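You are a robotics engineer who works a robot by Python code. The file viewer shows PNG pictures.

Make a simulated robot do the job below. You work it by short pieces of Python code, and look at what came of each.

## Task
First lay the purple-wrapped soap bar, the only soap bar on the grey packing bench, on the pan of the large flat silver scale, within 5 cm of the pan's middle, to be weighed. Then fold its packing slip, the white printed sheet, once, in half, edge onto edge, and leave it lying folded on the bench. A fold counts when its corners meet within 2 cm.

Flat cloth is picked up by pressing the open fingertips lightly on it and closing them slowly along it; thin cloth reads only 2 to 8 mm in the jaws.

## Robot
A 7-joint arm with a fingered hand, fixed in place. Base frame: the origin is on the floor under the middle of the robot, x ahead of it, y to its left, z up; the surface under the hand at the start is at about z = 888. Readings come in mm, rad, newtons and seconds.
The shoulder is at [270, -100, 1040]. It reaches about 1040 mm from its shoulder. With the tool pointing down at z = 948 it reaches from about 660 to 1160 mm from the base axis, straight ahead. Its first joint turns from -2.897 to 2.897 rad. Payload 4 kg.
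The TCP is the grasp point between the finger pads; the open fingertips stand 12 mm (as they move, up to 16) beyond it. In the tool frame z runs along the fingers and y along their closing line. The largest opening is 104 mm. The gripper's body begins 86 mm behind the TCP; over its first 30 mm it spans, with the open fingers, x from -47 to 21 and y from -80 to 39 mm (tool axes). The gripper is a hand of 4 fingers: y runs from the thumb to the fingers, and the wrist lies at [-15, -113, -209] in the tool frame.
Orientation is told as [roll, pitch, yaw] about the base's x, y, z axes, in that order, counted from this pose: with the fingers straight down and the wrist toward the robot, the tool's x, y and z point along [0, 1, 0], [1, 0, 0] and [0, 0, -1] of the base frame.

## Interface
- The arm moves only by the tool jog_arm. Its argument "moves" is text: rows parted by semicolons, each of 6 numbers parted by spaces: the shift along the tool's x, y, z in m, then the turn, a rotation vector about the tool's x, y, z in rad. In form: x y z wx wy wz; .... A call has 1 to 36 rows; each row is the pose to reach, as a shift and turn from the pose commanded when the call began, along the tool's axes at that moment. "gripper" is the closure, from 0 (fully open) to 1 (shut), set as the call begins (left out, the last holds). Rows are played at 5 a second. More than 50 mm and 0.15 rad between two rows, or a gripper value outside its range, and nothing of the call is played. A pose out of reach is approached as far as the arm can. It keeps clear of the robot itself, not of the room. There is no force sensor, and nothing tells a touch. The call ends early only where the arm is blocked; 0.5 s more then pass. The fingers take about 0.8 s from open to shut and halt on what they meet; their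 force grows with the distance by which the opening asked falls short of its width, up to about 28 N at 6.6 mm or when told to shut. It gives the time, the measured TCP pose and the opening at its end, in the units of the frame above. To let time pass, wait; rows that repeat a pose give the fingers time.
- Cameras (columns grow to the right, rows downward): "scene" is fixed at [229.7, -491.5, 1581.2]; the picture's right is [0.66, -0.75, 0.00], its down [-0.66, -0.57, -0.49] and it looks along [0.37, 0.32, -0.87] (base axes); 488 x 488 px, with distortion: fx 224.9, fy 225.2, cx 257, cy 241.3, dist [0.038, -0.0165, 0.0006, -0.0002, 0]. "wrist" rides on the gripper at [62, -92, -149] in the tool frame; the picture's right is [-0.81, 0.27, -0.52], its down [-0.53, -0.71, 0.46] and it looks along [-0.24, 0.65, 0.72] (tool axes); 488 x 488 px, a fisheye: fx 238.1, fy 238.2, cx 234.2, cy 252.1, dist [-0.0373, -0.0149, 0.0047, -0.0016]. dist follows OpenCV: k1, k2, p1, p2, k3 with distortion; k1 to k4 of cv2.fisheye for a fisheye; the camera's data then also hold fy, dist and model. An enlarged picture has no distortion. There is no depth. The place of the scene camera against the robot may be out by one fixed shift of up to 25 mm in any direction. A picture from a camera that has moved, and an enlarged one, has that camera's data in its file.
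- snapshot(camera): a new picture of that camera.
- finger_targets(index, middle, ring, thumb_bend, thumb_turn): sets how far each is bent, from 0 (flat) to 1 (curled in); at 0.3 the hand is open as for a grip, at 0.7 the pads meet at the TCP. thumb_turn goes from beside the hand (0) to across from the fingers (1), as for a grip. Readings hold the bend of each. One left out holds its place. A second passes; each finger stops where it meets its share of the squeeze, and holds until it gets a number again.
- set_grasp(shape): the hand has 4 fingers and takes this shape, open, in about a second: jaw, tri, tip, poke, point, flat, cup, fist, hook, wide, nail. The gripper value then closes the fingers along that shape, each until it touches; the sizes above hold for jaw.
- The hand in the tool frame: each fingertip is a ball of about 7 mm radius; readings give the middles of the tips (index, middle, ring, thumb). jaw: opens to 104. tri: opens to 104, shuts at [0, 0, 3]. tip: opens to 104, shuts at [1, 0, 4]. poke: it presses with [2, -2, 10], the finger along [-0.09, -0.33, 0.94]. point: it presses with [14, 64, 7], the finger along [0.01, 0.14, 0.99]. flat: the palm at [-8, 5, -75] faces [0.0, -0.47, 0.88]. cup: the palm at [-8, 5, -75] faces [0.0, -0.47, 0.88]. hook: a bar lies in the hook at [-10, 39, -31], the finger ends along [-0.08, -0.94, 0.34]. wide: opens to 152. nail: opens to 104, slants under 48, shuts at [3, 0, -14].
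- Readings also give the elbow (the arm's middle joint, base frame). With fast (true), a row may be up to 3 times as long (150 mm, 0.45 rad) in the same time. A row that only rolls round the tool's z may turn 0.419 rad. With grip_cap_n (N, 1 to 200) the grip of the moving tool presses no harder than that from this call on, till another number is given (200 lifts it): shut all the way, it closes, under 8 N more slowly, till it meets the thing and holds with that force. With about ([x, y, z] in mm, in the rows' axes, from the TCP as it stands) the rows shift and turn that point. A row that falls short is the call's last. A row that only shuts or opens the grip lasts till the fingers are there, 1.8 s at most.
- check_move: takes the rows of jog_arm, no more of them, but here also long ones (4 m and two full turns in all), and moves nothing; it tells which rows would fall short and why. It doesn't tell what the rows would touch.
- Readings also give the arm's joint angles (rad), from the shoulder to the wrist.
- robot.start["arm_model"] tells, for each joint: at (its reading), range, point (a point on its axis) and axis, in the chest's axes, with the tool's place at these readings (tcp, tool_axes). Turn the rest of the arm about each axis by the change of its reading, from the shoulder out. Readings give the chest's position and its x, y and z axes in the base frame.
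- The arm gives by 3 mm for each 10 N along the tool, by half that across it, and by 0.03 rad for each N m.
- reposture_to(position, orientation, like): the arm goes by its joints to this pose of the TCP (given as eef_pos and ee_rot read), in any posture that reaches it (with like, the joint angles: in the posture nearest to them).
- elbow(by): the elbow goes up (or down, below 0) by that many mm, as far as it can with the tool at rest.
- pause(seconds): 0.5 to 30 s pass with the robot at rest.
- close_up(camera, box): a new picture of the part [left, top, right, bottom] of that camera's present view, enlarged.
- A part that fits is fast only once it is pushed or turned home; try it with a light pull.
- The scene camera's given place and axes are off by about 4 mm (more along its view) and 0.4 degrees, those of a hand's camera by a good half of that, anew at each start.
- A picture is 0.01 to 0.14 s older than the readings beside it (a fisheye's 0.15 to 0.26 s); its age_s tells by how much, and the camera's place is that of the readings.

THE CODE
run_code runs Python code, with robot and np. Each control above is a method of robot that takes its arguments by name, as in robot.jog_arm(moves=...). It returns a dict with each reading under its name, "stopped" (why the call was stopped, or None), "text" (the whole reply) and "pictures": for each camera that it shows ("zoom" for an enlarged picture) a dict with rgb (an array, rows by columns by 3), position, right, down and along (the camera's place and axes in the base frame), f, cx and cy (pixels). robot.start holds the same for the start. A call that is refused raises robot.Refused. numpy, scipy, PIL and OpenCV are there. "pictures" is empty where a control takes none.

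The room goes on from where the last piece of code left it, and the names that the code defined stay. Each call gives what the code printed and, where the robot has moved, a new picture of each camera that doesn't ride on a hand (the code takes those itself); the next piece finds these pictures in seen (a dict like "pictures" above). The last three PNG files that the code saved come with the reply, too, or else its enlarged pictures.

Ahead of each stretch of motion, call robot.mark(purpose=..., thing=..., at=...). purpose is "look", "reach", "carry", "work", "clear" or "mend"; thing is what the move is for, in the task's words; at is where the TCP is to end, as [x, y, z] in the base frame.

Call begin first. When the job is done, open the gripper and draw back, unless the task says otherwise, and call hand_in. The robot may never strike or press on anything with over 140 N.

Request:
begin()

```text
The code runs in /workdir/runs/start0.
t: 0.0
eef_pos: [531.9, 37.9, 1167.6]
ee_rot: [0.001, 0.001, 0.0]
width: 103.6
shape: jaw
bend: [0.3, 0.3, 0.3, 0.3, 0.97]
fingertips: [[6.0, 58.2, 3.3], [-11.0, 58.9, 4.7], [-28.5, 59.3, 0.0], [-0.5, -58.9, 2.0]]
joint angles: [-0.003, -0.613, 0.375, 2.34, -0.021, 0.77, 0.393]
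elbow: [56.5, -83.7, 1406.6]
chest position: [272.0, 0.1, 1039.2]
chest axes: [[1.0, -0.0002, -0.0012], [0.0002, 1.0, 0.0006], [0.0012, -0.0006, 1.0]]
at 0 s; pictures: scene
```

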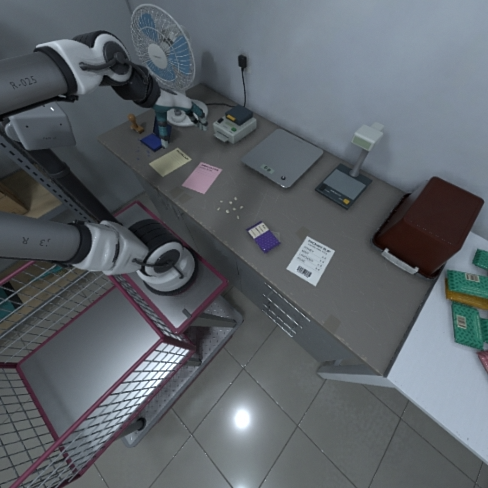

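```python
import cv2, json
from PIL import Image
print(robot.start.keys())
for k,v in robot.start.items():
    if k not in('pictures','text'): print(k,v)
p=robot.start['pictures']['scene']
print({k:v for k,v in p.items() if k!='rgb'})
z1=robot.close_up(camera='scene',box=[235,200,345,310])
z2=robot.close_up(camera='scene',box=[230,105,390,265])
z3=robot.close_up(camera='scene',box=[90,30,290,230])
for z in (z1,z2,z3): print({k:v for k,v in z['pictures']['zoom'].items() if k!='rgb'}, z['pictures']['zoom']['rgb'].shape)
```

```text
dict_keys(['stopped', 'text', 't', 'eef_pos', 'ee_rot', 'width', 'shape', 'bend', 'fingertips', 'joint angles', 'elbow', 'chest position', 'chest axes', 'pictures', 'arm_model'])
stopped None
t 0.0
eef_pos [531.9, 37.9, 1167.6]
ee_rot [0.001, 0.001, 0.0]
width 103.6
shape jaw
bend [0.3, 0.3, 0.3, 0.3, 0.97]
fingertips [[6.0, 58.2, 3.3], [-11.0, 58.9, 4.7], [-28.5, 59.3, 0.0], [-0.5, -58.9, 2.0]]
joint angles [-0.003, -0.613, 0.375, 2.34, -0.021, 0.77, 0.393]
elbow [56.5, -83.7, 1406.6]
chest position [272.0, 0.1, 1039.2]
chest axes [[1.0, -0.0002, -0.0012], [0.0002, 1.0, 0.0006], [0.0012, -0.0006, 1.0]]
arm_model {'at': [-0.00367, -0.61348, 0.37507, 2.34014, -0.02042, 0.77039, 0.39235], 'range': [[-2.86234, 2.86234], [-1.46608, 2.05949], [-2.56563, 2.56563], [0.03491, 2.56563], [-2.86234, 2.86234], [-2.00713, 2.00713], [-3.00197, 3.00197]], 'point': [[-1.0, -99.5, -142.9], [-1.2, -99.4, 1.1], [-74.5, -99.6, 105.0], [-215.3, -85.3, 369.0], [-96.9, -43.0, 385.4], [145.1, 25.1, 338.6], [187.4, 25.1, 282.8]], 'axis': [[0.0012, -0.0006, -1.0], [-0.0037, 1.0, -0.0006], [-0.5766, -0.0017, 0.817], [-0.3027, 0.9293, -0.2117], [0.9463, 0.2666, -0.183], [-0.305, 0.9239, -0.2312], [0.6042, 0.0, -0.7968]], 'slides': [False, False, False, False, False, False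, False], 'tcp': [259.2, 40.1, 129.7], 'tool_axes': [[-0.0004, 1.0, -0.0002], [1.0, 0.0004, 0.003], [0.003, -0.0002, -1.0]]}
{'position': array([ 229.7, -491.5, 1581.2]), 'right': array([ 0.6578, -0.7532,  0.    ]), 'down': array([-0.6557, -0.5726, -0.4922]), 'along': array([ 0.3707,  0.3237, -0.8705]), 'f': 224.9, 'cx': 257.0, 'cy': 241.3, 'fy': 225.2, 'dist': array([ 0.038 , -0.0165,  0.0006, -0.0002,  0.    ]), 'model': 'radial', 'age_s': 0.024}
{'position': array([ 229.7, -491.5, 1581.2]), 'right': array([ 0.6578, -0.7532,  0.    ]), 'down': array([-0.6557, -0.5726, -0.4922]), 'along': array([ 0.3707,  0.3237, -0.8705]), 'f': 1002.2, 'cx': 97.8, 'cy': 183.5, 'age_s': 0.024} (488, 488, 3)
{'position': array([ 229.7, -491.5, 1581.2]), 'right': array([ 0.6578, -0.7532,  0.    ]), 'down': array([-0.6557, -0.5726, -0.4922]), 'along': array([ 0.3707,  0.3237, -0.8705]), 'f': 692.3, 'cx': 82.9, 'cy': 414.9, 'age_s': 0.024} (488, 488, 3)
{'position': array([ 229.7, -491.5, 1581.2]), 'right': array([ 0.6578, -0.7532,  0.    ]), 'down': array([-0.6557, -0.5726, -0.4922]), 'along': array([ 0.3707,  0.3237, -0.8705]), 'f': 556.0, 'cx': 406.4, 'cy': 513.7, 'age_s': 0.024} (488, 488, 3)
at 0 s; pictures: 002_zoom.png, 003_zoom.png, 004_zoom.png
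```

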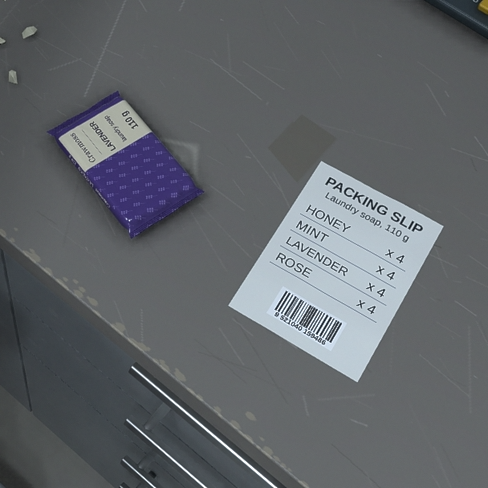

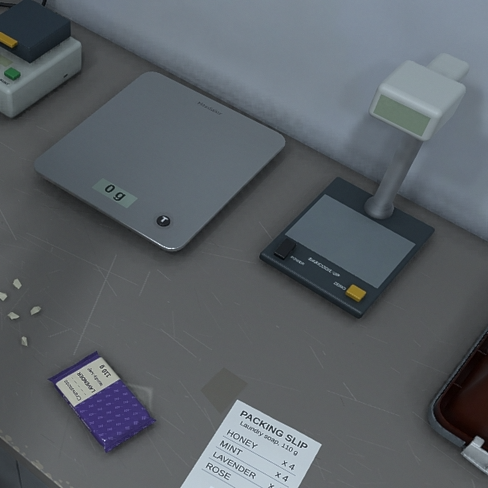

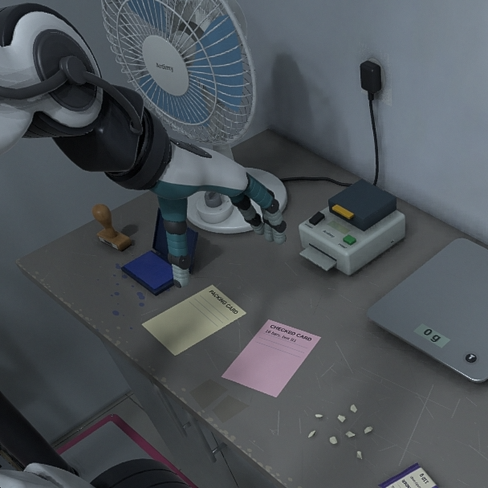

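```python
def ray(p,u,v):
    if 'dist' in p and p.get('model')=='radial':
        K=np.array([[p['f'],0,p['cx']],[0,p['fy'],p['cy']],[0,0,1]])
        x,y=cv2.undistortPoints(np.array([[[u,v]]],float),K,np.array(p['dist'],float))[0,0]
    elif 'dist' in p:
        K=np.array([[p['f'],0,p['cx']],[0,p['fy'],p['cy']],[0,0,1]])
        x,y=cv2.fisheye.undistortPoints(np.array([[[u,v]]],float),K,np.array(p['dist'],float)[:4])[0,0]
    else:
        x=(u-p['cx'])/p['f']; y=(v-p['cy'])/p['f']
    d=x*np.array(p['right'])+y*np.array(p['down'])+np.array(p['along'])
    return np.array(p['position'],float),d/np.linalg.norm(d)
def onz(p,u,v,z):
    o,d=ray(p,u,v); return o+d*(z-o[2])/d[2]
def proj(p,X):
    X=np.atleast_2d(np.array(X,float))-np.array(p['position'])
    c=np.stack([X@np.array(p['right']),X@np.array(p['down']),X@np.array(p['along'])],1)
    if 'dist' in p:
        K=np.array([[p['f'],0,p['cx']],[0,p['fy'],p['cy']],[0,0,1]])
        if p.get('model')=='radial':
            return cv2.projectPoints(c,np.zeros(3),np.zeros(3),K,np.array(p['dist'],float))[0][:,0]
        return cv2.fisheye.projectPoints(c[None],np.zeros(3),np.zeros(3),K,np.array(p['dist'],float)[:4])[0][0]
    return c[:,:2]/c[:,2:]*p['f']+[p['cx'],p['cy']]
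def tri(obs):
    A=np.zeros((3,3));b=np.zeros(3)
    for p,u,v in obs:
        o,d=ray(p,u,v);M=np.eye(3)-np.outer(d,d);A+=M;b+=M@o
    X=np.linalg.solve(A,b)
    return X,[np.linalg.norm(np.cross(X-ray(p,u,v)[0],ray(p,u,v)[1])) for p,u,v in obs]
np.set_printoptions(precision=1,suppress=True)
Z1=z1['pictures']['zoom'];Z2=z2['pictures']['zoom'];Z3=z3['pictures']['zoom']
for n,uv in dict(sTL=(321,161),sTR=(443,226),sBR=(359,382),sBL=(228,306)).items(): print(n,onz(Z1,*uv,888))
for n,uv in dict(a=(47,131),b=(119,91),c=(204,192),d=(132,238)).items(): print('soap',n,onz(Z1,*uv,898))
for uv in [(150,68),(290,138),(176,254),(30,166)]: print('scale',onz(Z2,*uv,908))
for uv in [(0,236),(305,487)]: print('edge',onz(Z1,*uv,888))
w=robot.snapshot(camera='wrist')
W0=w['pictures']['wrist'];print({k:v for k,v in W0.items() if k!='rgb'})
Image.fromarray(W0['rgb']).resize((976,976),Image.LANCZOS).save('w0.png')
```

```text
sTL [ 658.7 -355.3  888. ]
sTR [ 672.6 -460.4  888. ]
sBR [ 524.9 -481.5  888. ]
sBL [ 509.8 -375.4  888. ]
soap a [ 530.3 -174.6  898. ]
soap b [ 598.3 -192.9  898. ]
soap c [ 569.4 -304.8  898. ]
soap d [ 501.9 -288.3  898. ]
scale [1053.1   88.6  908. ]
scale [1058.9 -164.3  908. ]
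scale [ 774.2 -175.   908. ]
scale [769.6  78.4 908. ]
edge [ 440.2 -207.5  888. ]
edge [ 439.2 -495.2  888. ]
{'position': array([ 439.7,  100.3, 1316.4]), 'right': array([ 0.3, -0.8,  0.5]), 'down': array([-0.7, -0.5, -0.5]), 'along': array([ 0.6, -0.2, -0.7]), 'f': 238.1, 'cx': 234.2, 'cy': 252.1, 'fy': 238.2, 'dist': array([-0., -0.,  0., -0.]), 'model': 'fisheye', 'age_s': 0.209}
at 0 s; pictures: w0.png
```

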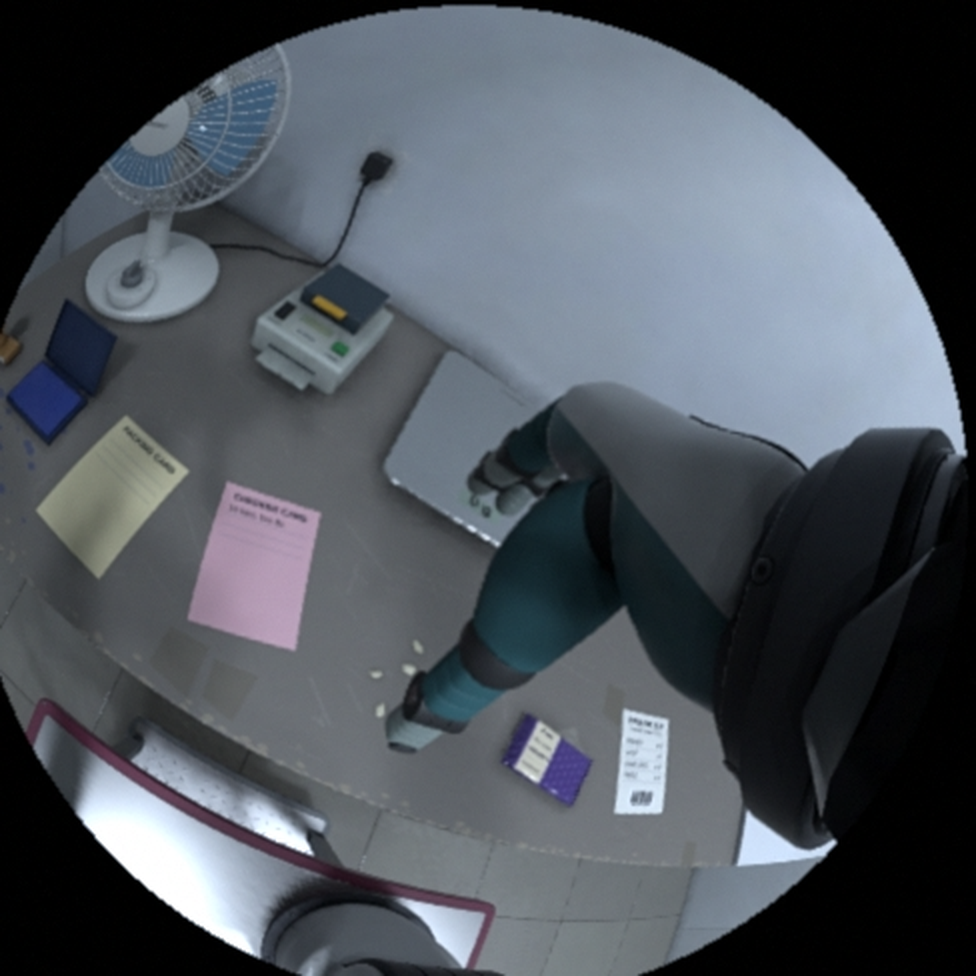

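```python
np.set_printoptions(precision=3,suppress=True)
def zoom(cam,box,name=None,scale=2):
    r=robot.close_up(camera=cam,box=box); p=r['pictures']['zoom']
    if name: Image.fromarray(p['rgb']).resize((488*scale,488*scale),Image.BICUBIC).save(name)
    return p
WZ1=zoom('wrist',[245,335,345,435],'a.png')
WZ2=zoom('wrist',[10,170,230,390],'b.png')
SZ1=zoom('scene',[240,212,290,262],'c.png')
for p in (WZ1,WZ2,SZ1): print({k:v for k,v in p.items() if k!='rgb'})
```

```text
{'position': array([ 439.7,  100.3, 1316.4]), 'right': array([ 0.275, -0.811,  0.516]), 'down': array([-0.713, -0.532, -0.456]), 'along': array([ 0.645, -0.242, -0.725]), 'f': 610.3, 'cx': 13.9, 'cy': -222.8, 'age_s': 0.209}
{'position': array([ 439.7,  100.3, 1316.4]), 'right': array([ 0.275, -0.811,  0.516]), 'down': array([-0.713, -0.532, -0.456]), 'along': array([ 0.645, -0.242, -0.725]), 'f': 176.6, 'cx': 378.6, 'cy': 109.0, 'age_s': 0.209}
{'position': array([ 229.7, -491.5, 1581.2]), 'right': array([ 0.658, -0.753,  0.   ]), 'down': array([-0.656, -0.573, -0.492]), 'along': array([ 0.371,  0.324, -0.871]), 'f': 2196.1, 'cx': 165.6, 'cy': 285.6, 'age_s': 0.024}
at 0 s; pictures: a.png, b.png, c.png
```

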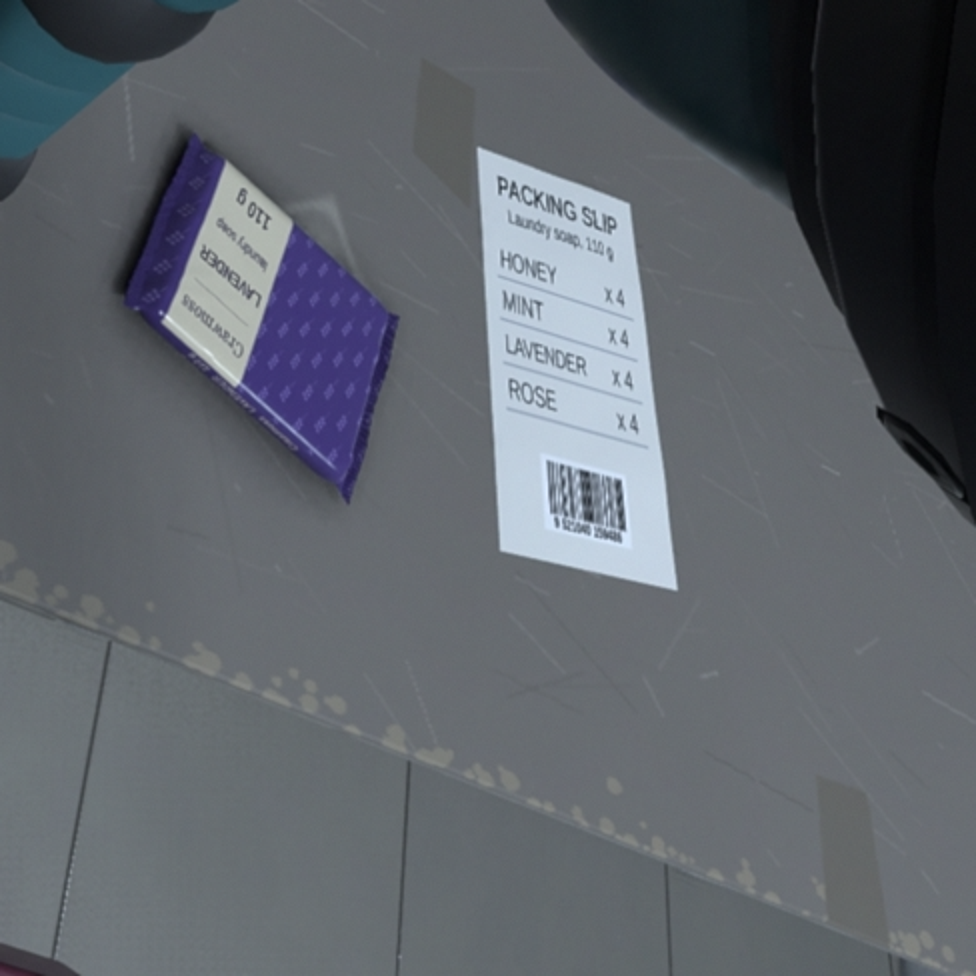

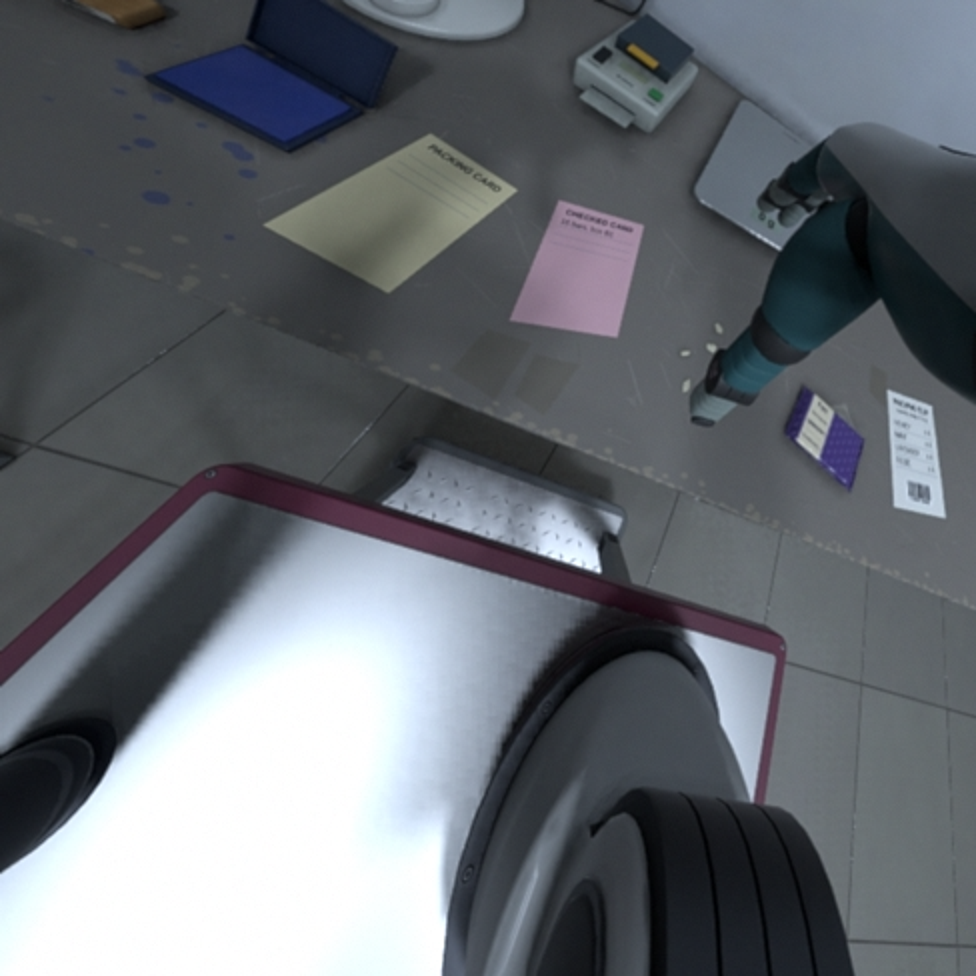

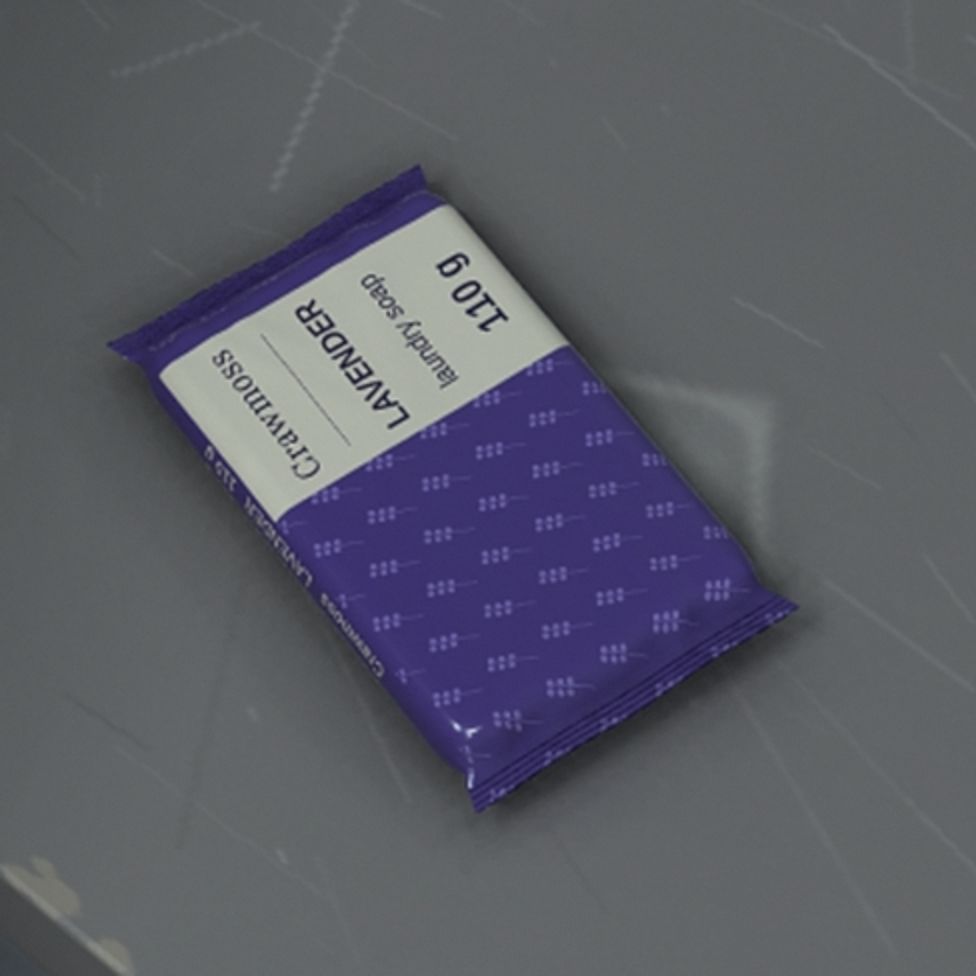

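```python
np.set_printoptions(precision=1,suppress=True)
h=lambda u,v:((u+.5)/2-.5,(v+.5)/2-.5)
S=dict(TL=((321,161),(477,147)),TR=((443,226),(630,204)),BR=((359,382),(678,590)),BL=((228,306),(500,550)))
pairs=[]
for n,(a,b) in S.items():
    print(n,onz(Z1,*a,888),onz(WZ1,*h(*b),888),tri([(Z1,*a),(WZ1,*h(*b))]))
    pairs.append((Z1,a,WZ1,h(*b)))
C=dict(p1=((268,319),(559,200)),p2=((322,337),(645,224)),p3=((277,397),(617,337)),p4=((222,375),(510,320)),y1=((212,285),(430,133)),y2=((246,312),(518,189)),y3=((175,356),(388,292)),y4=((142,324),(264,225)))
for n,(a,b) in C.items():
    print(n,onz(Z3,*a,888),onz(WZ2,*h(*b),888),tri([(Z3,*a),(WZ2,*h(*b))]))
    pairs.append((Z3,a,WZ2,h(*b)))
So=dict(a=((107,345),(125,303)),b=((419,164),(193,135)),c=((799,607),(400,317)),d=((477,813),(349,504)),l1=((160,372),(162,319)),l2=((447,204),(226,161)),l3=((568,344),(294,224)),l4=((277,517),(236,387)))
for n,(a,b) in So.items():
    print(n,tri([(SZ1,*h(*a)),(WZ1,*h(*b))]))
```

```text
TL [ 658.7 -355.3  888. ] [ 666.2 -352.1  888. ] (array([ 664.8, -354.4,  884. ]), [np.float64(3.08553970718773), np.float64(3.085539707187431)])
TR [ 672.6 -460.4  888. ] [ 680.7 -455.6  888. ] (array([ 680. , -460.2,  882.5]), [np.float64(3.298043083708299), np.float64(3.2980430837082464)])
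BR [ 524.9 -481.5  888. ] [ 535.1 -475.7  888. ] (array([ 532.3, -481.9,  881.3]), [np.float64(4.229794697985149), np.float64(4.229794697985216)])
BL [ 509.8 -375.4  888. ] [ 520.7 -372.2  888. ] (array([ 516.9, -375.1,  883.1]), [np.float64(4.793190579862433), np.float64(4.793190579862304)])
p1 [663.2 215.2 888. ] [667.7 204.8 888. ] (array([657.1, 201.2, 902.5]), [np.float64(2.5466945607878837), np.float64(2.546694560787694)])
p2 [694.9 110.4 888. ] [700.6 104.1 888. ] (array([692.5, 104.2, 896.3]), [np.float64(2.600519573788827), np.float64(2.6005195737884375)])
p3 [550.7  68.  888. ] [556.7  61.6 888. ] (array([551.5,  62.9, 894.3]), [np.float64(3.4807783707954703), np.float64(3.4807783707954876)])
p4 [522.8 172.6 888. ] [526.6 161.3 888. ] (array([520.8, 160.3, 900.5]), [np.float64(3.274579667156626), np.float64(3.2745796671566154)])
y1 [655.6 362.1 888. ] [660.1 350.7 888. ] (array([646.9, 339.1, 907.4]), [np.float64(2.850966860205197), np.float64(2.8509668602051947)])
y2 [649.3 258.6 888. ] [653.6 245.9 888. ] (array([641.4, 239.7, 906.2]), [np.float64(2.782844809359806), np.float64(2.7828448093600837)])
y3 [498.  266.8 888. ] [505.4 256.5 888. ] (array([499. , 254.3, 898.3]), [np.float64(5.0853538138323024), np.float64(5.085353813832432)])
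y4 [507.6 374.  888. ] [512.5 360.  888. ] (array([505.4, 351.8, 904.3]), [np.float64(4.719685752954337), np.float64(4.719685752954465)])
a (array([ 535.2, -174. ,  896.2]), [np.float64(4.529981958379686), np.float64(4.5299819583796)])
b (array([ 602.3, -190.5,  895.6]), [np.float64(2.6887557488761216), np.float64(2.688755748875769)])
c (array([ 575.7, -304. ,  894.9]), [np.float64(3.8653545417421467), np.float64(3.8653545417421014)])
d (array([ 507.8, -287. ,  893.4]), [np.float64(4.728209928453726), np.float64(4.728209928453775)])
l1 (array([ 534.9, -187.4,  900.9]), [np.float64(4.258946476441627), np.float64(4.258946476441415)])
l2 (array([ 596.2, -203. ,  901.9]), [np.float64(3.357496640904248), np.float64(3.3574966409040963)])
l3 (array([ 587.1, -239.8,  901.8]), [np.float64(3.1943362256758623), np.float64(3.1943362256759618)])
l4 (array([ 525.8, -223.8,  900.8]), [np.float64(3.985975216973703), np.float64(3.98597521697371)])
at 0 s; pictures: none, as the robot has not moved
```

```python
from scipy.spatial.transform import Rotation as Rot, Slerp
from PIL import ImageDraw
R0=np.array([[0,1,0],[1,0,0],[0,0,-1]],float).T
def Rrpy(r,p,y): return Rot.from_euler('xyz',[r,p,y]).as_matrix()@R0
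def rpy(R): return Rot.from_matrix(R@R0.T).as_euler('xyz')
def pose(r): return np.array(r['eef_pos'],float),Rrpy(*r['ee_rot'])
def tips(r):
    P,R=pose(r); return P+np.array(r['fingertips'])@R.T
st=robot.start
def show(p,pts,name,scale=2,rad=None):
    im=Image.fromarray(p['rgb']).resize((488*scale,488*scale),Image.BICUBIC);d=ImageDraw.Draw(im)
    for X in pts:
        u,v=(proj(p,X)[0]+.5)*scale-.5
        rr=3 if rad is None else rad*p['f']*scale/((np.array(X)-p['position'])@p['along'])
        d.ellipse([u-rr,v-rr,u+rr,v+rr],outline=(255,0,0))
    im.save(name)
SH=zoom('scene',[145,85,220,160])
show(SH,tips(st),'a.png',rad=7)
WH=zoom('wrist',[170,200,330,390]) 
show(WH,tips(st),'b.png',rad=7)
SS=zoom('scene',[235,115,330,200],'c.png')
am=st['arm_model']
chestP=np.array(st['chest position']);chestR=np.array(st['chest axes']).T
def fk(q,all=False):
    T=np.eye(4);pts=[]
    for i in range(7):
        a=np.array(am['axis'][i]);a/=np.linalg.norm(a);pt=np.array(am['point'][i])
        pts.append(chestP+chestR@(T[:3,:3]@pt+T[:3,3]))
        Ri=Rot.from_rotvec(a*(q[i]-am['at'][i])).as_matrix()
        Ti=np.eye(4);Ti[:3,:3]=Ri;Ti[:3,3]=pt-Ri@pt
        T=T@Ti
    P=chestP+chestR@(T[:3,:3]@np.array(am['tcp'])+T[:3,3])
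    R=chestR@T[:3,:3]@np.array(am['tool_axes']).T
    return (P,R,np.array(pts)) if all else (P,R)
print(fk(st['joint angles'],True))
cmdP,cmdR=pose(st)
def rows_of(poses,P=None,R=None):
    P=cmdP if P is None else P;R=cmdR if R is None else R
    out=[]
    for Pi,Ri in poses:
        d=R.T@(np.array(Pi)-P)/1000;w=Rot.from_matrix(R.T@Ri).as_rotvec()
        out.append(' '.join('%.5f'%x for x in list(d)+list(w)))
    return '; '.join(out)
for pitch in (0,0.15,0.3):
    R=Rot.from_euler('z',-13.6,degrees=True).as_matrix()@Rrpy(0,pitch,0)
    print(pitch,robot.check_move(moves=rows_of([([556,-238,1000],R),([556,-238,903],R)]))['text'])
```

```text
(array([ 531.7,   39.9, 1168.6]), array([[ 0.,  1.,  0.],
       [ 1., -0.,  0.],
       [ 0.,  0., -1.]]), array([[ 270.8,  -99.3,  896.2],
       [ 270.8,  -99.3, 1040.2],
       [ 197.7,  -99.5, 1144.3],
       [  57.3,  -85.2, 1408.5],
       [ 175.8,  -43.1, 1424.8],
       [ 417.8,   24.9, 1377.6],
       [ 460. ,   24.8, 1321.8]]))
0 would fall short: row 1, 2 (row 1: joint 4 at its end (1 is at the shoulder); short by 181.0 mm and 0.14 rad; no clear posture reaches the last pose from here; it does with the tool turned by [0.122, 0.506, 0.0] rad about the base axes)
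fingertips at the last pose, as now bent (base frame): [[613.0, -244.0, 901.0], [610.0, -261.0, 900.0], [606.0, -278.0, 904.0], [498.0, -223.0, 902.0]]
0.15 would fall short: row 1, 2 (row 1: joint 4 at its end (1 is at the shoulder); short by 137.0 mm and 0.122 rad; no clear posture reaches the last pose from here; it does with the tool turned by [0.07, 0.262, 0.0] rad about the base axes)
fingertips at the last pose, as now bent (base frame): [[612.0, -244.0, 893.0], [609.0, -261.0, 891.0], [606.0, -278.0, 895.0], [498.0, -223.0, 911.0]]
0.3 would fall short: row 2 (row 2: joint 4 at its end (1 is at the shoulder); short by 44.0 mm and 0.0 rad; no clear posture reaches the last pose from here; it does with the tool turned by [0.07, 0.262, 0.0] rad about the base axes)
fingertips at the last pose, as now bent (base frame): [[610.0, -244.0, 884.0], [607.0, -260.0, 883.0], [604.0, -277.0, 887.0], [500.0, -223.0, 919.0]]
at 0 s; pictures: scene, a.png, b.png, c.png
```

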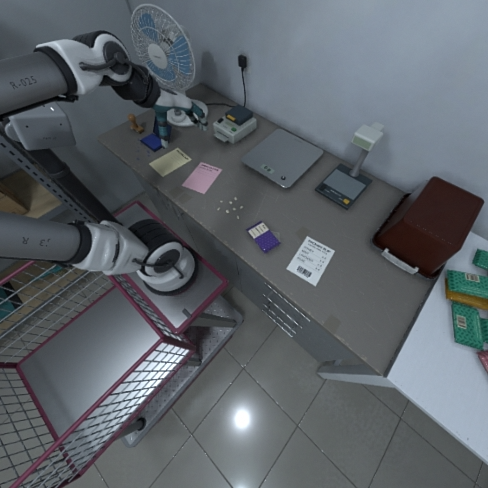

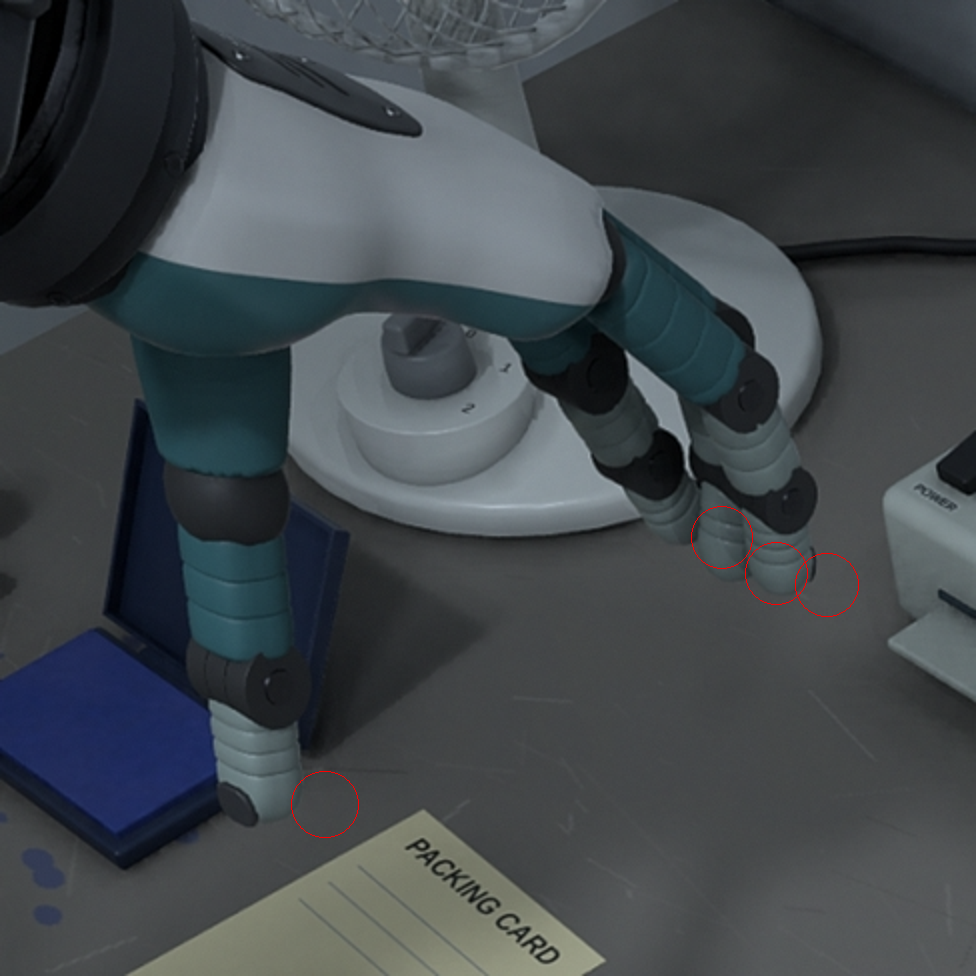

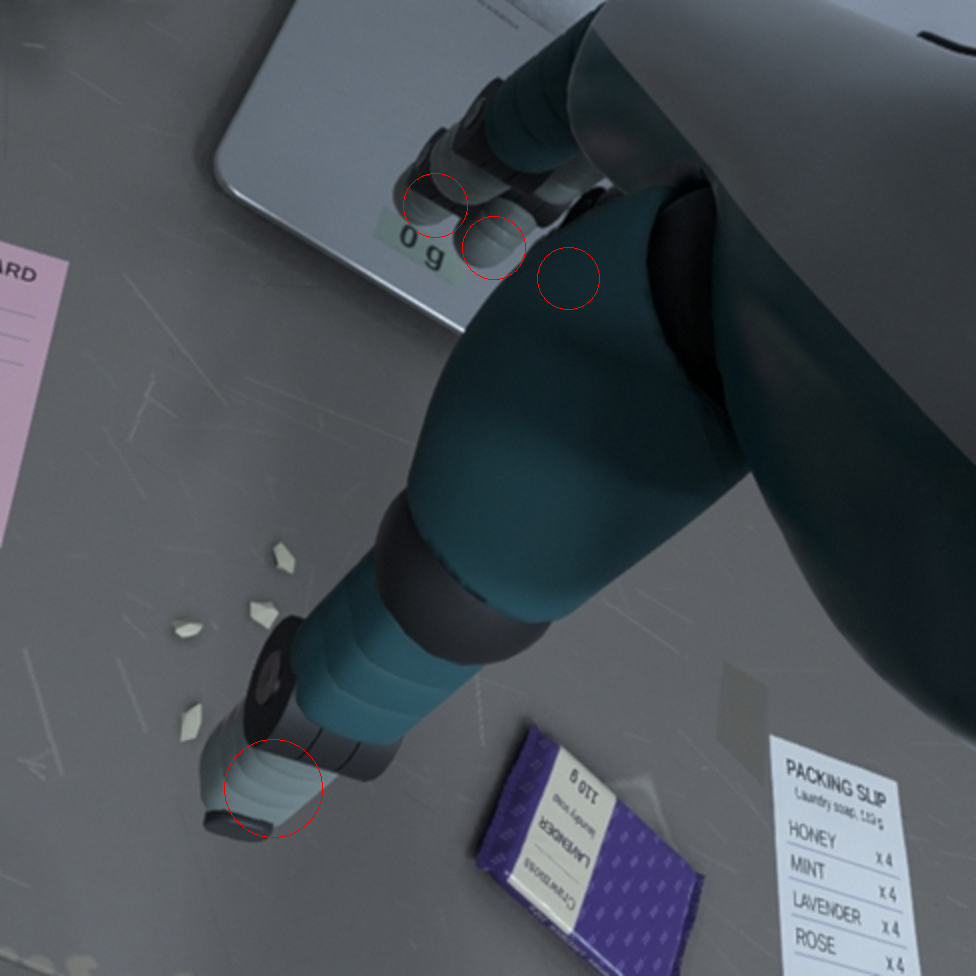

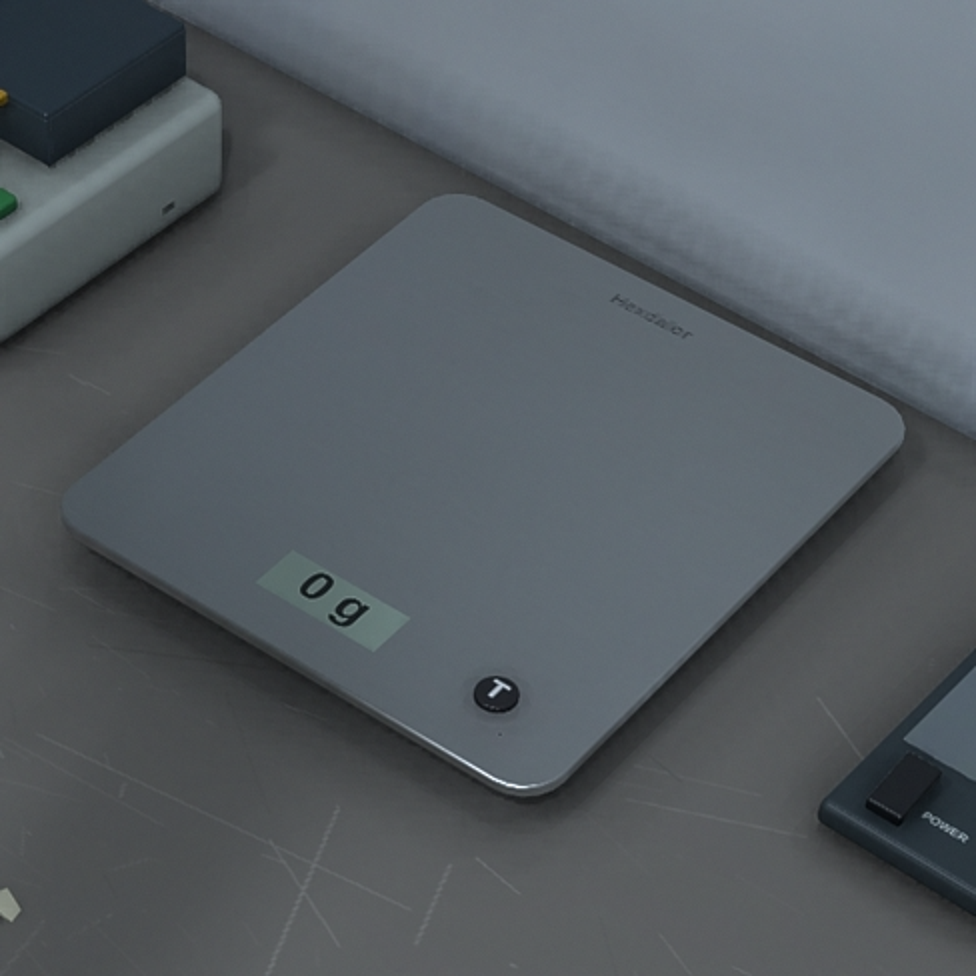

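```python
from scipy.optimize import least_squares
def corr(p,dP,w):
    q=dict(p);Rr=Rot.from_rotvec(w).as_matrix()
    q['position']=np.array(p['position'])+dP
    for k in('right','down','along'): q[k]=Rr@np.array(p[k])
    return q
tp=tips(st)
tipobs=[(SH,h(262,793),tp[3]),(SH,h(777,566),tp[2]),(SH,h(724,552),tp[1]),(SH,h(672,515),tp[0])]
def res(x):
    r=[]
    for A,a,B,b in pairs:
        X1=onz(corr(A,x[:3],x[3:6]),*a,x[12]);X2=onz(corr(B,x[6:9],x[9:12]),*b,x[12])
        r+=list((X1-X2)[:2]/1.0)
    for A,a,X in tipobs:
        o,d=ray(corr(A,x[:3],x[3:6]),*a); r+=list(np.cross(X-o,d)/2.5)
    r+=list(x[:3]/13)+list(x[3:6]/0.005)+list(x[6:9]/2)+list(x[9:12]/0.004)+[(x[12]-888)/2]
    return r
x0=np.zeros(13);x0[12]=888
s=least_squares(res,x0,x_scale=[1]*3+[.002]*3+[1]*3+[.002]*3+[1]);xc=s.x
print(xc[:3],xc[3:6]*1000,xc[6:9],xc[9:12]*1000,xc[12]);print(np.array(res(xc)))
SC=lambda p:corr(p,xc[:3],xc[3:6])
for n,(a,b) in S.items(): print(n,onz(SC(Z1),*a,xc[12]))
for n,(a,b) in So.items(): print(n,tri([(SC(SZ1),*h(*a)),(corr(WZ1,xc[6:9],xc[9:12]),*h(*b))])[0])
rng=np.array(am['range'])
def ik(P,R,q0,w=0.02):
    def f(q):
        p,r=fk(q);return np.r_[(p-P)/100,Rot.from_matrix(R.T@r).as_rotvec()*3,w*(q-q0)]
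    s=least_squares(f,np.clip(q0,rng[:,0]+1e-3,rng[:,1]-1e-3),bounds=(rng[:,0],rng[:,1]));return s.x,np.linalg.norm(s.fun[:6])
def Ryp(yaw,pitch=0,roll=0): return Rot.from_euler('z',yaw,degrees=True).as_matrix()@Rrpy(np.radians(roll),np.radians(pitch),0)
np.set_printoptions(precision=2,suppress=True)
for Y in (166.4,-193.6):
    path=[(np.array([532,38,1168])*(1-t)+t*np.array([558,-242,1000]),Ryp(Y*t)) for t in np.linspace(0,1,9)[1:]]+[([558,-242,903],Ryp(Y))]
    q=np.array(st['joint angles'])
    for P,R in path:
        q,e=ik(np.array(P),R,q);print(q,round(e,3))
    print(Y,robot.check_move(moves=rows_of(path))['text'])
```

```text
[11.6  0.7 -7.9] [-5.5 -1.8  2.5] [ 0.7 -0.5  0.5] [-5.3  1.8 -2.4] 887.7177142137004
[ 0.1 -0.5 -0.2  0.6  0.3 -0.3 -0.8 -0.4 -0.1  0.8 -1.1 -1.   0.7 -0.9
  2.8  1.6 -0.9 -1.  -0.1  2.1 -1.  -1.4  0.6  0.3 -0.4  0.3  0.2  0.1
  0.   0.1  0.2  0.   0.3  0.2 -0.1  0.   0.9  0.1 -0.6 -1.1 -0.4  0.5
  0.3 -0.3  0.3 -1.3  0.4 -0.6 -0.1]
TL [ 666.6 -358.9  887.7]
TR [ 680.9 -462.7  887.7]
BR [ 534.8 -483.9  887.7]
BL [ 519.2 -379.1  887.7]
a [ 539.2 -180.1  895.5]
b [ 606.1 -196.6  895.1]
c [ 578.6 -309.1  897.2]
d [ 511.3 -292.2  895.6]
l1 [ 538.8 -193.5  900.6]
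l2 [ 599.9 -209.1  901.8]
l3 [ 590.5 -245.6  902.6]
l4 [ 529.4 -229.7  901.4]
[-0.32 -0.59 -0.02  2.42  0.04  0.67 -0.09] 0.0
[-0.66 -0.61 -0.44  2.44  0.08  0.68 -0.56] 0.0
[-0.98 -0.67 -0.81  2.4   0.04  0.81 -0.93] 0.0
[-1.23 -0.77 -1.07  2.33 -0.06  0.99 -1.2 ] 0.0
[-1.42 -0.88 -1.23  2.25 -0.18  1.22 -1.44] 0.0
[-1.55 -0.98 -1.32  2.18 -0.3   1.45 -1.66] 0.0
[-1.65 -1.07 -1.37  2.13 -0.43  1.66 -1.89] 0.0
[-1.71 -1.15 -1.39  2.12 -0.58  1.86 -2.13] 0.0
[-1.75 -1.27 -1.56  2.2  -0.77  1.75 -2.11] 0.0
166.4 every row is in reach
fingertips at the last pose, as now bent (base frame): [[500.0, -233.0, 901.0], [503.0, -216.0, 900.0], [507.0, -200.0, 904.0], [615.0, -254.0, 902.0]]
[ 0.3  -0.67  0.56  2.37 -0.07  0.83  0.71] 0.0
[ 0.59 -0.7   0.73  2.38 -0.09  0.92  0.99] 0.0
[ 0.88 -0.71  0.89  2.37 -0.07  1.02  1.24] 0.0
[ 1.19 -0.72  1.06  2.34 -0.03  1.12  1.46] 0.0
[ 1.52 -0.75  1.22  2.3   0.05  1.23  1.65] 0.0
[ 1.84 -0.79  1.35  2.24  0.16  1.35  1.81] 0.0
[ 2.15 -0.86  1.46  2.18  0.28  1.47  1.96] 0.0
[ 2.42 -0.93  1.53  2.12  0.42  1.61  2.12] 0.0
[ 2.5  -1.05  1.71  2.2   0.6   1.45  2.09] 0.0
-193.6 would fall short: row 8 (row 8: joint 4 at its end (1 is at the shoulder); short by 30.0 mm and 4.241 rad; another posture of the arm reaches the last pose)
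fingertips at the last pose, as now bent (base frame): [[500.0, -233.0, 901.0], [503.0, -216.0, 900.0], [507.0, -200.0, 904.0], [615.0, -254.0, 902.0]]
at 0 s; pictures: scene
```

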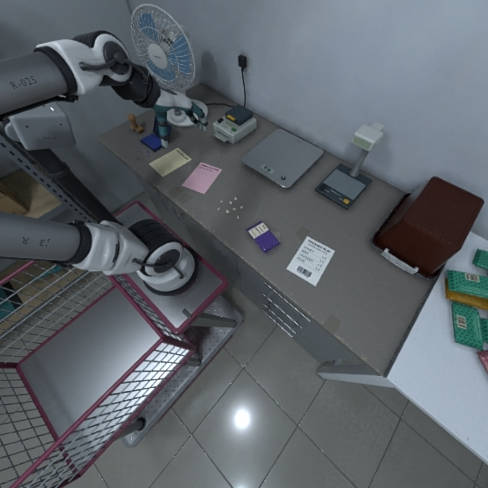

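```python
def dense(way,step=40,rstep=0.125,ease=True,minrows=2):
    # way: list of (P,R) after the commanded pose; returns evenly timed rows with soft ends
    pts=[(cmdP,cmdR)]+[(np.array(P,float),R) for P,R in way]
    c=[max(np.linalg.norm(b[0]-a[0])/step,Rot.from_matrix(a[1].T@b[1]).magnitude()/rstep,1e-6) for a,b in zip(pts,pts[1:])]
    s=np.r_[0,np.cumsum(c)];L=s[-1]
    n=max(minrows,int(np.ceil(L+(2 if ease else 0))))
    v=np.ones(n)
    if ease and n>=5: v[0]=v[-1]=0.3;v[1]=v[-2]=0.7
    u=np.cumsum(v)/v.sum()*L
    sl=Slerp(s,Rot.from_matrix([p[1] for p in pts]));Ps=np.array([p[0] for p in pts])
    return [(np.array([np.interp(t,s,Ps[:,k]) for k in range(3)]),sl(min(t,L)).as_matrix()) for t in u]
last=st
def play(rows,**kw):
    global cmdP,cmdR,last
    r=robot.jog_arm(moves=rows_of(rows),**kw);last=r
    if r['stopped']:
        print('STOPPED',r['stopped'],r['text']);cmdP,cmdR=pose(r)
    else: cmdP,cmdR=np.array(rows[-1][0],float),rows[-1][1]
    return r
def rep(r):
    P,R=pose(r);print('t',r['t'],'pos',P,'err',P-cmdP,'rot err deg',np.degrees(Rot.from_matrix(R@cmdR.T).as_rotvec()),'w',r['width'],'bend',r['bend'],'\n tips',r['fingertips'],'\n q',r['joint angles'],'elbow',r['elbow'])
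Ys=166.4;Rs=Ryp(Ys)
soapC=np.array([558.8,-244.5,896])
G=soapC+Rs[:,0]*4;G[2]=985
p0=cmdP.copy()
way=[]
for t in np.linspace(0,1,13)[1:]:
    P=p0*(1-t)+G*t;P[2]=p0[2]+(G[2]-p0[2])*t**1.5;P[0]+=40*np.sin(np.pi*t)
    way.append((P,Ryp(Ys*t)))
rows=dense(way,rstep=0.135);print(len(rows))
c=robot.check_move(moves=rows_of(rows));print(c['text'])
if 'every row' in c['text']:
    robot.mark(purpose='reach',thing='purple-wrapped soap bar',at=[float(G[0]),float(G[1]),905.0])
    r=play(rows);rep(r);print(r['text'])
    W1=robot.snapshot(camera='wrist')['pictures']['wrist']
    Image.fromarray(W1['rgb']).resize((976,976),Image.BICUBIC).save('a.png')
```

```text
24
every row is in reach
fingertips at the last pose, as now bent (base frame): [[499.0, -239.0, 983.0], [502.0, -222.0, 982.0], [506.0, -206.0, 986.0], [614.0, -261.0, 984.0]]
t 5.3 pos [ 559.1 -247.   985.6] err [1.24 1.39 0.6 ] rot err deg [ 0.03 -0.36  0.27] w 103.7 bend [0.3, 0.3, 0.3, 0.3, 0.97] 
 tips [[6.0, 58.2, 3.3], [-11.0, 58.9, 4.7], [-28.5, 59.3, 0.0], [-0.5, -58.9, 2.0]] 
 q [-1.689, -0.979, -1.527, 2.138, -0.562, 1.731, -2.313] elbow [351.4, -442.4, 1276.8]
t: 5.3
eef_pos: [559.1, -247.0, 985.6]
ee_rot: [-0.002, 0.006, 2.909]
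width: 103.7
shape: jaw
bend: [0.3, 0.3, 0.3, 0.3, 0.97]
fingertips: [[6.0, 58.2, 3.3], [-11.0, 58.9, 4.7], [-28.5, 59.3, 0.0], [-0.5, -58.9, 2.0]]
joint angles: [-1.689, -0.979, -1.527, 2.138, -0.562, 1.731, -2.313]
elbow: [351.4, -442.4, 1276.8]
joints allow a turn about the tool's z of: [2.443, -1.047]
chest position: [270.8, -1.5, 1039.0]
chest axes: [[1.0, 0.0, -0.0015], [0.0, 1.0, 0.0018], [0.0015, -0.0018, 1.0]]
at 5 s; pictures: scene, a.png
```

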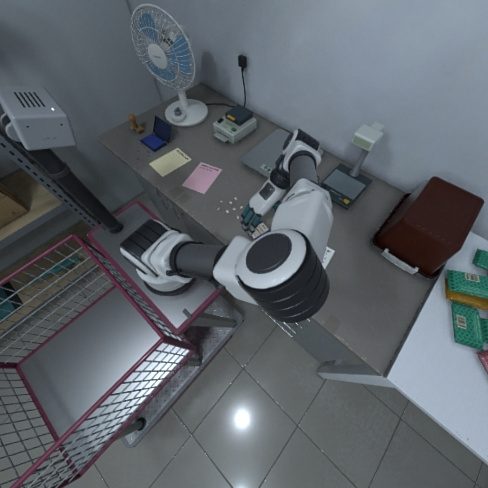

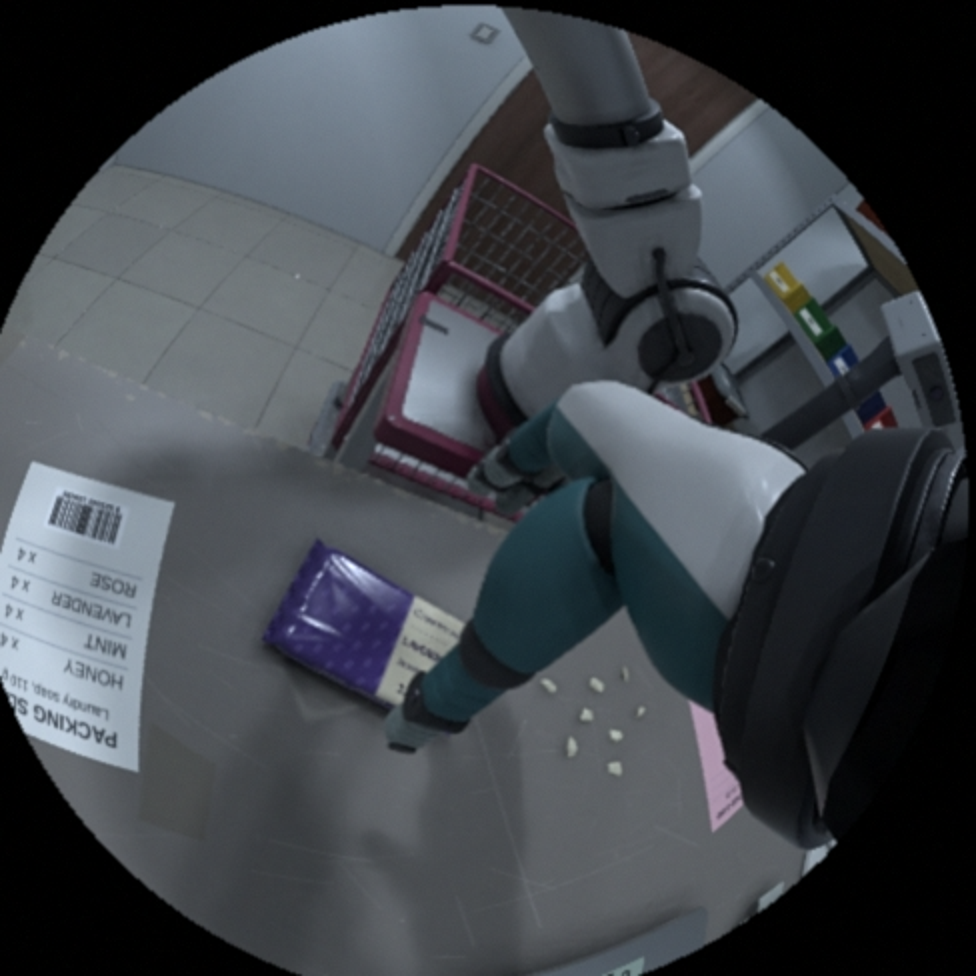

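```python
W1a=zoom('wrist',[120,255,240,375],'a.png')
W1b=zoom('wrist',[5,220,130,400],'b.png')
S1=zoom('scene',[225,170,305,250]);show(SC(S1),tips(last),'c.png',rad=7)
```

```text
at 5 s; pictures: a.png, b.png, c.png
```

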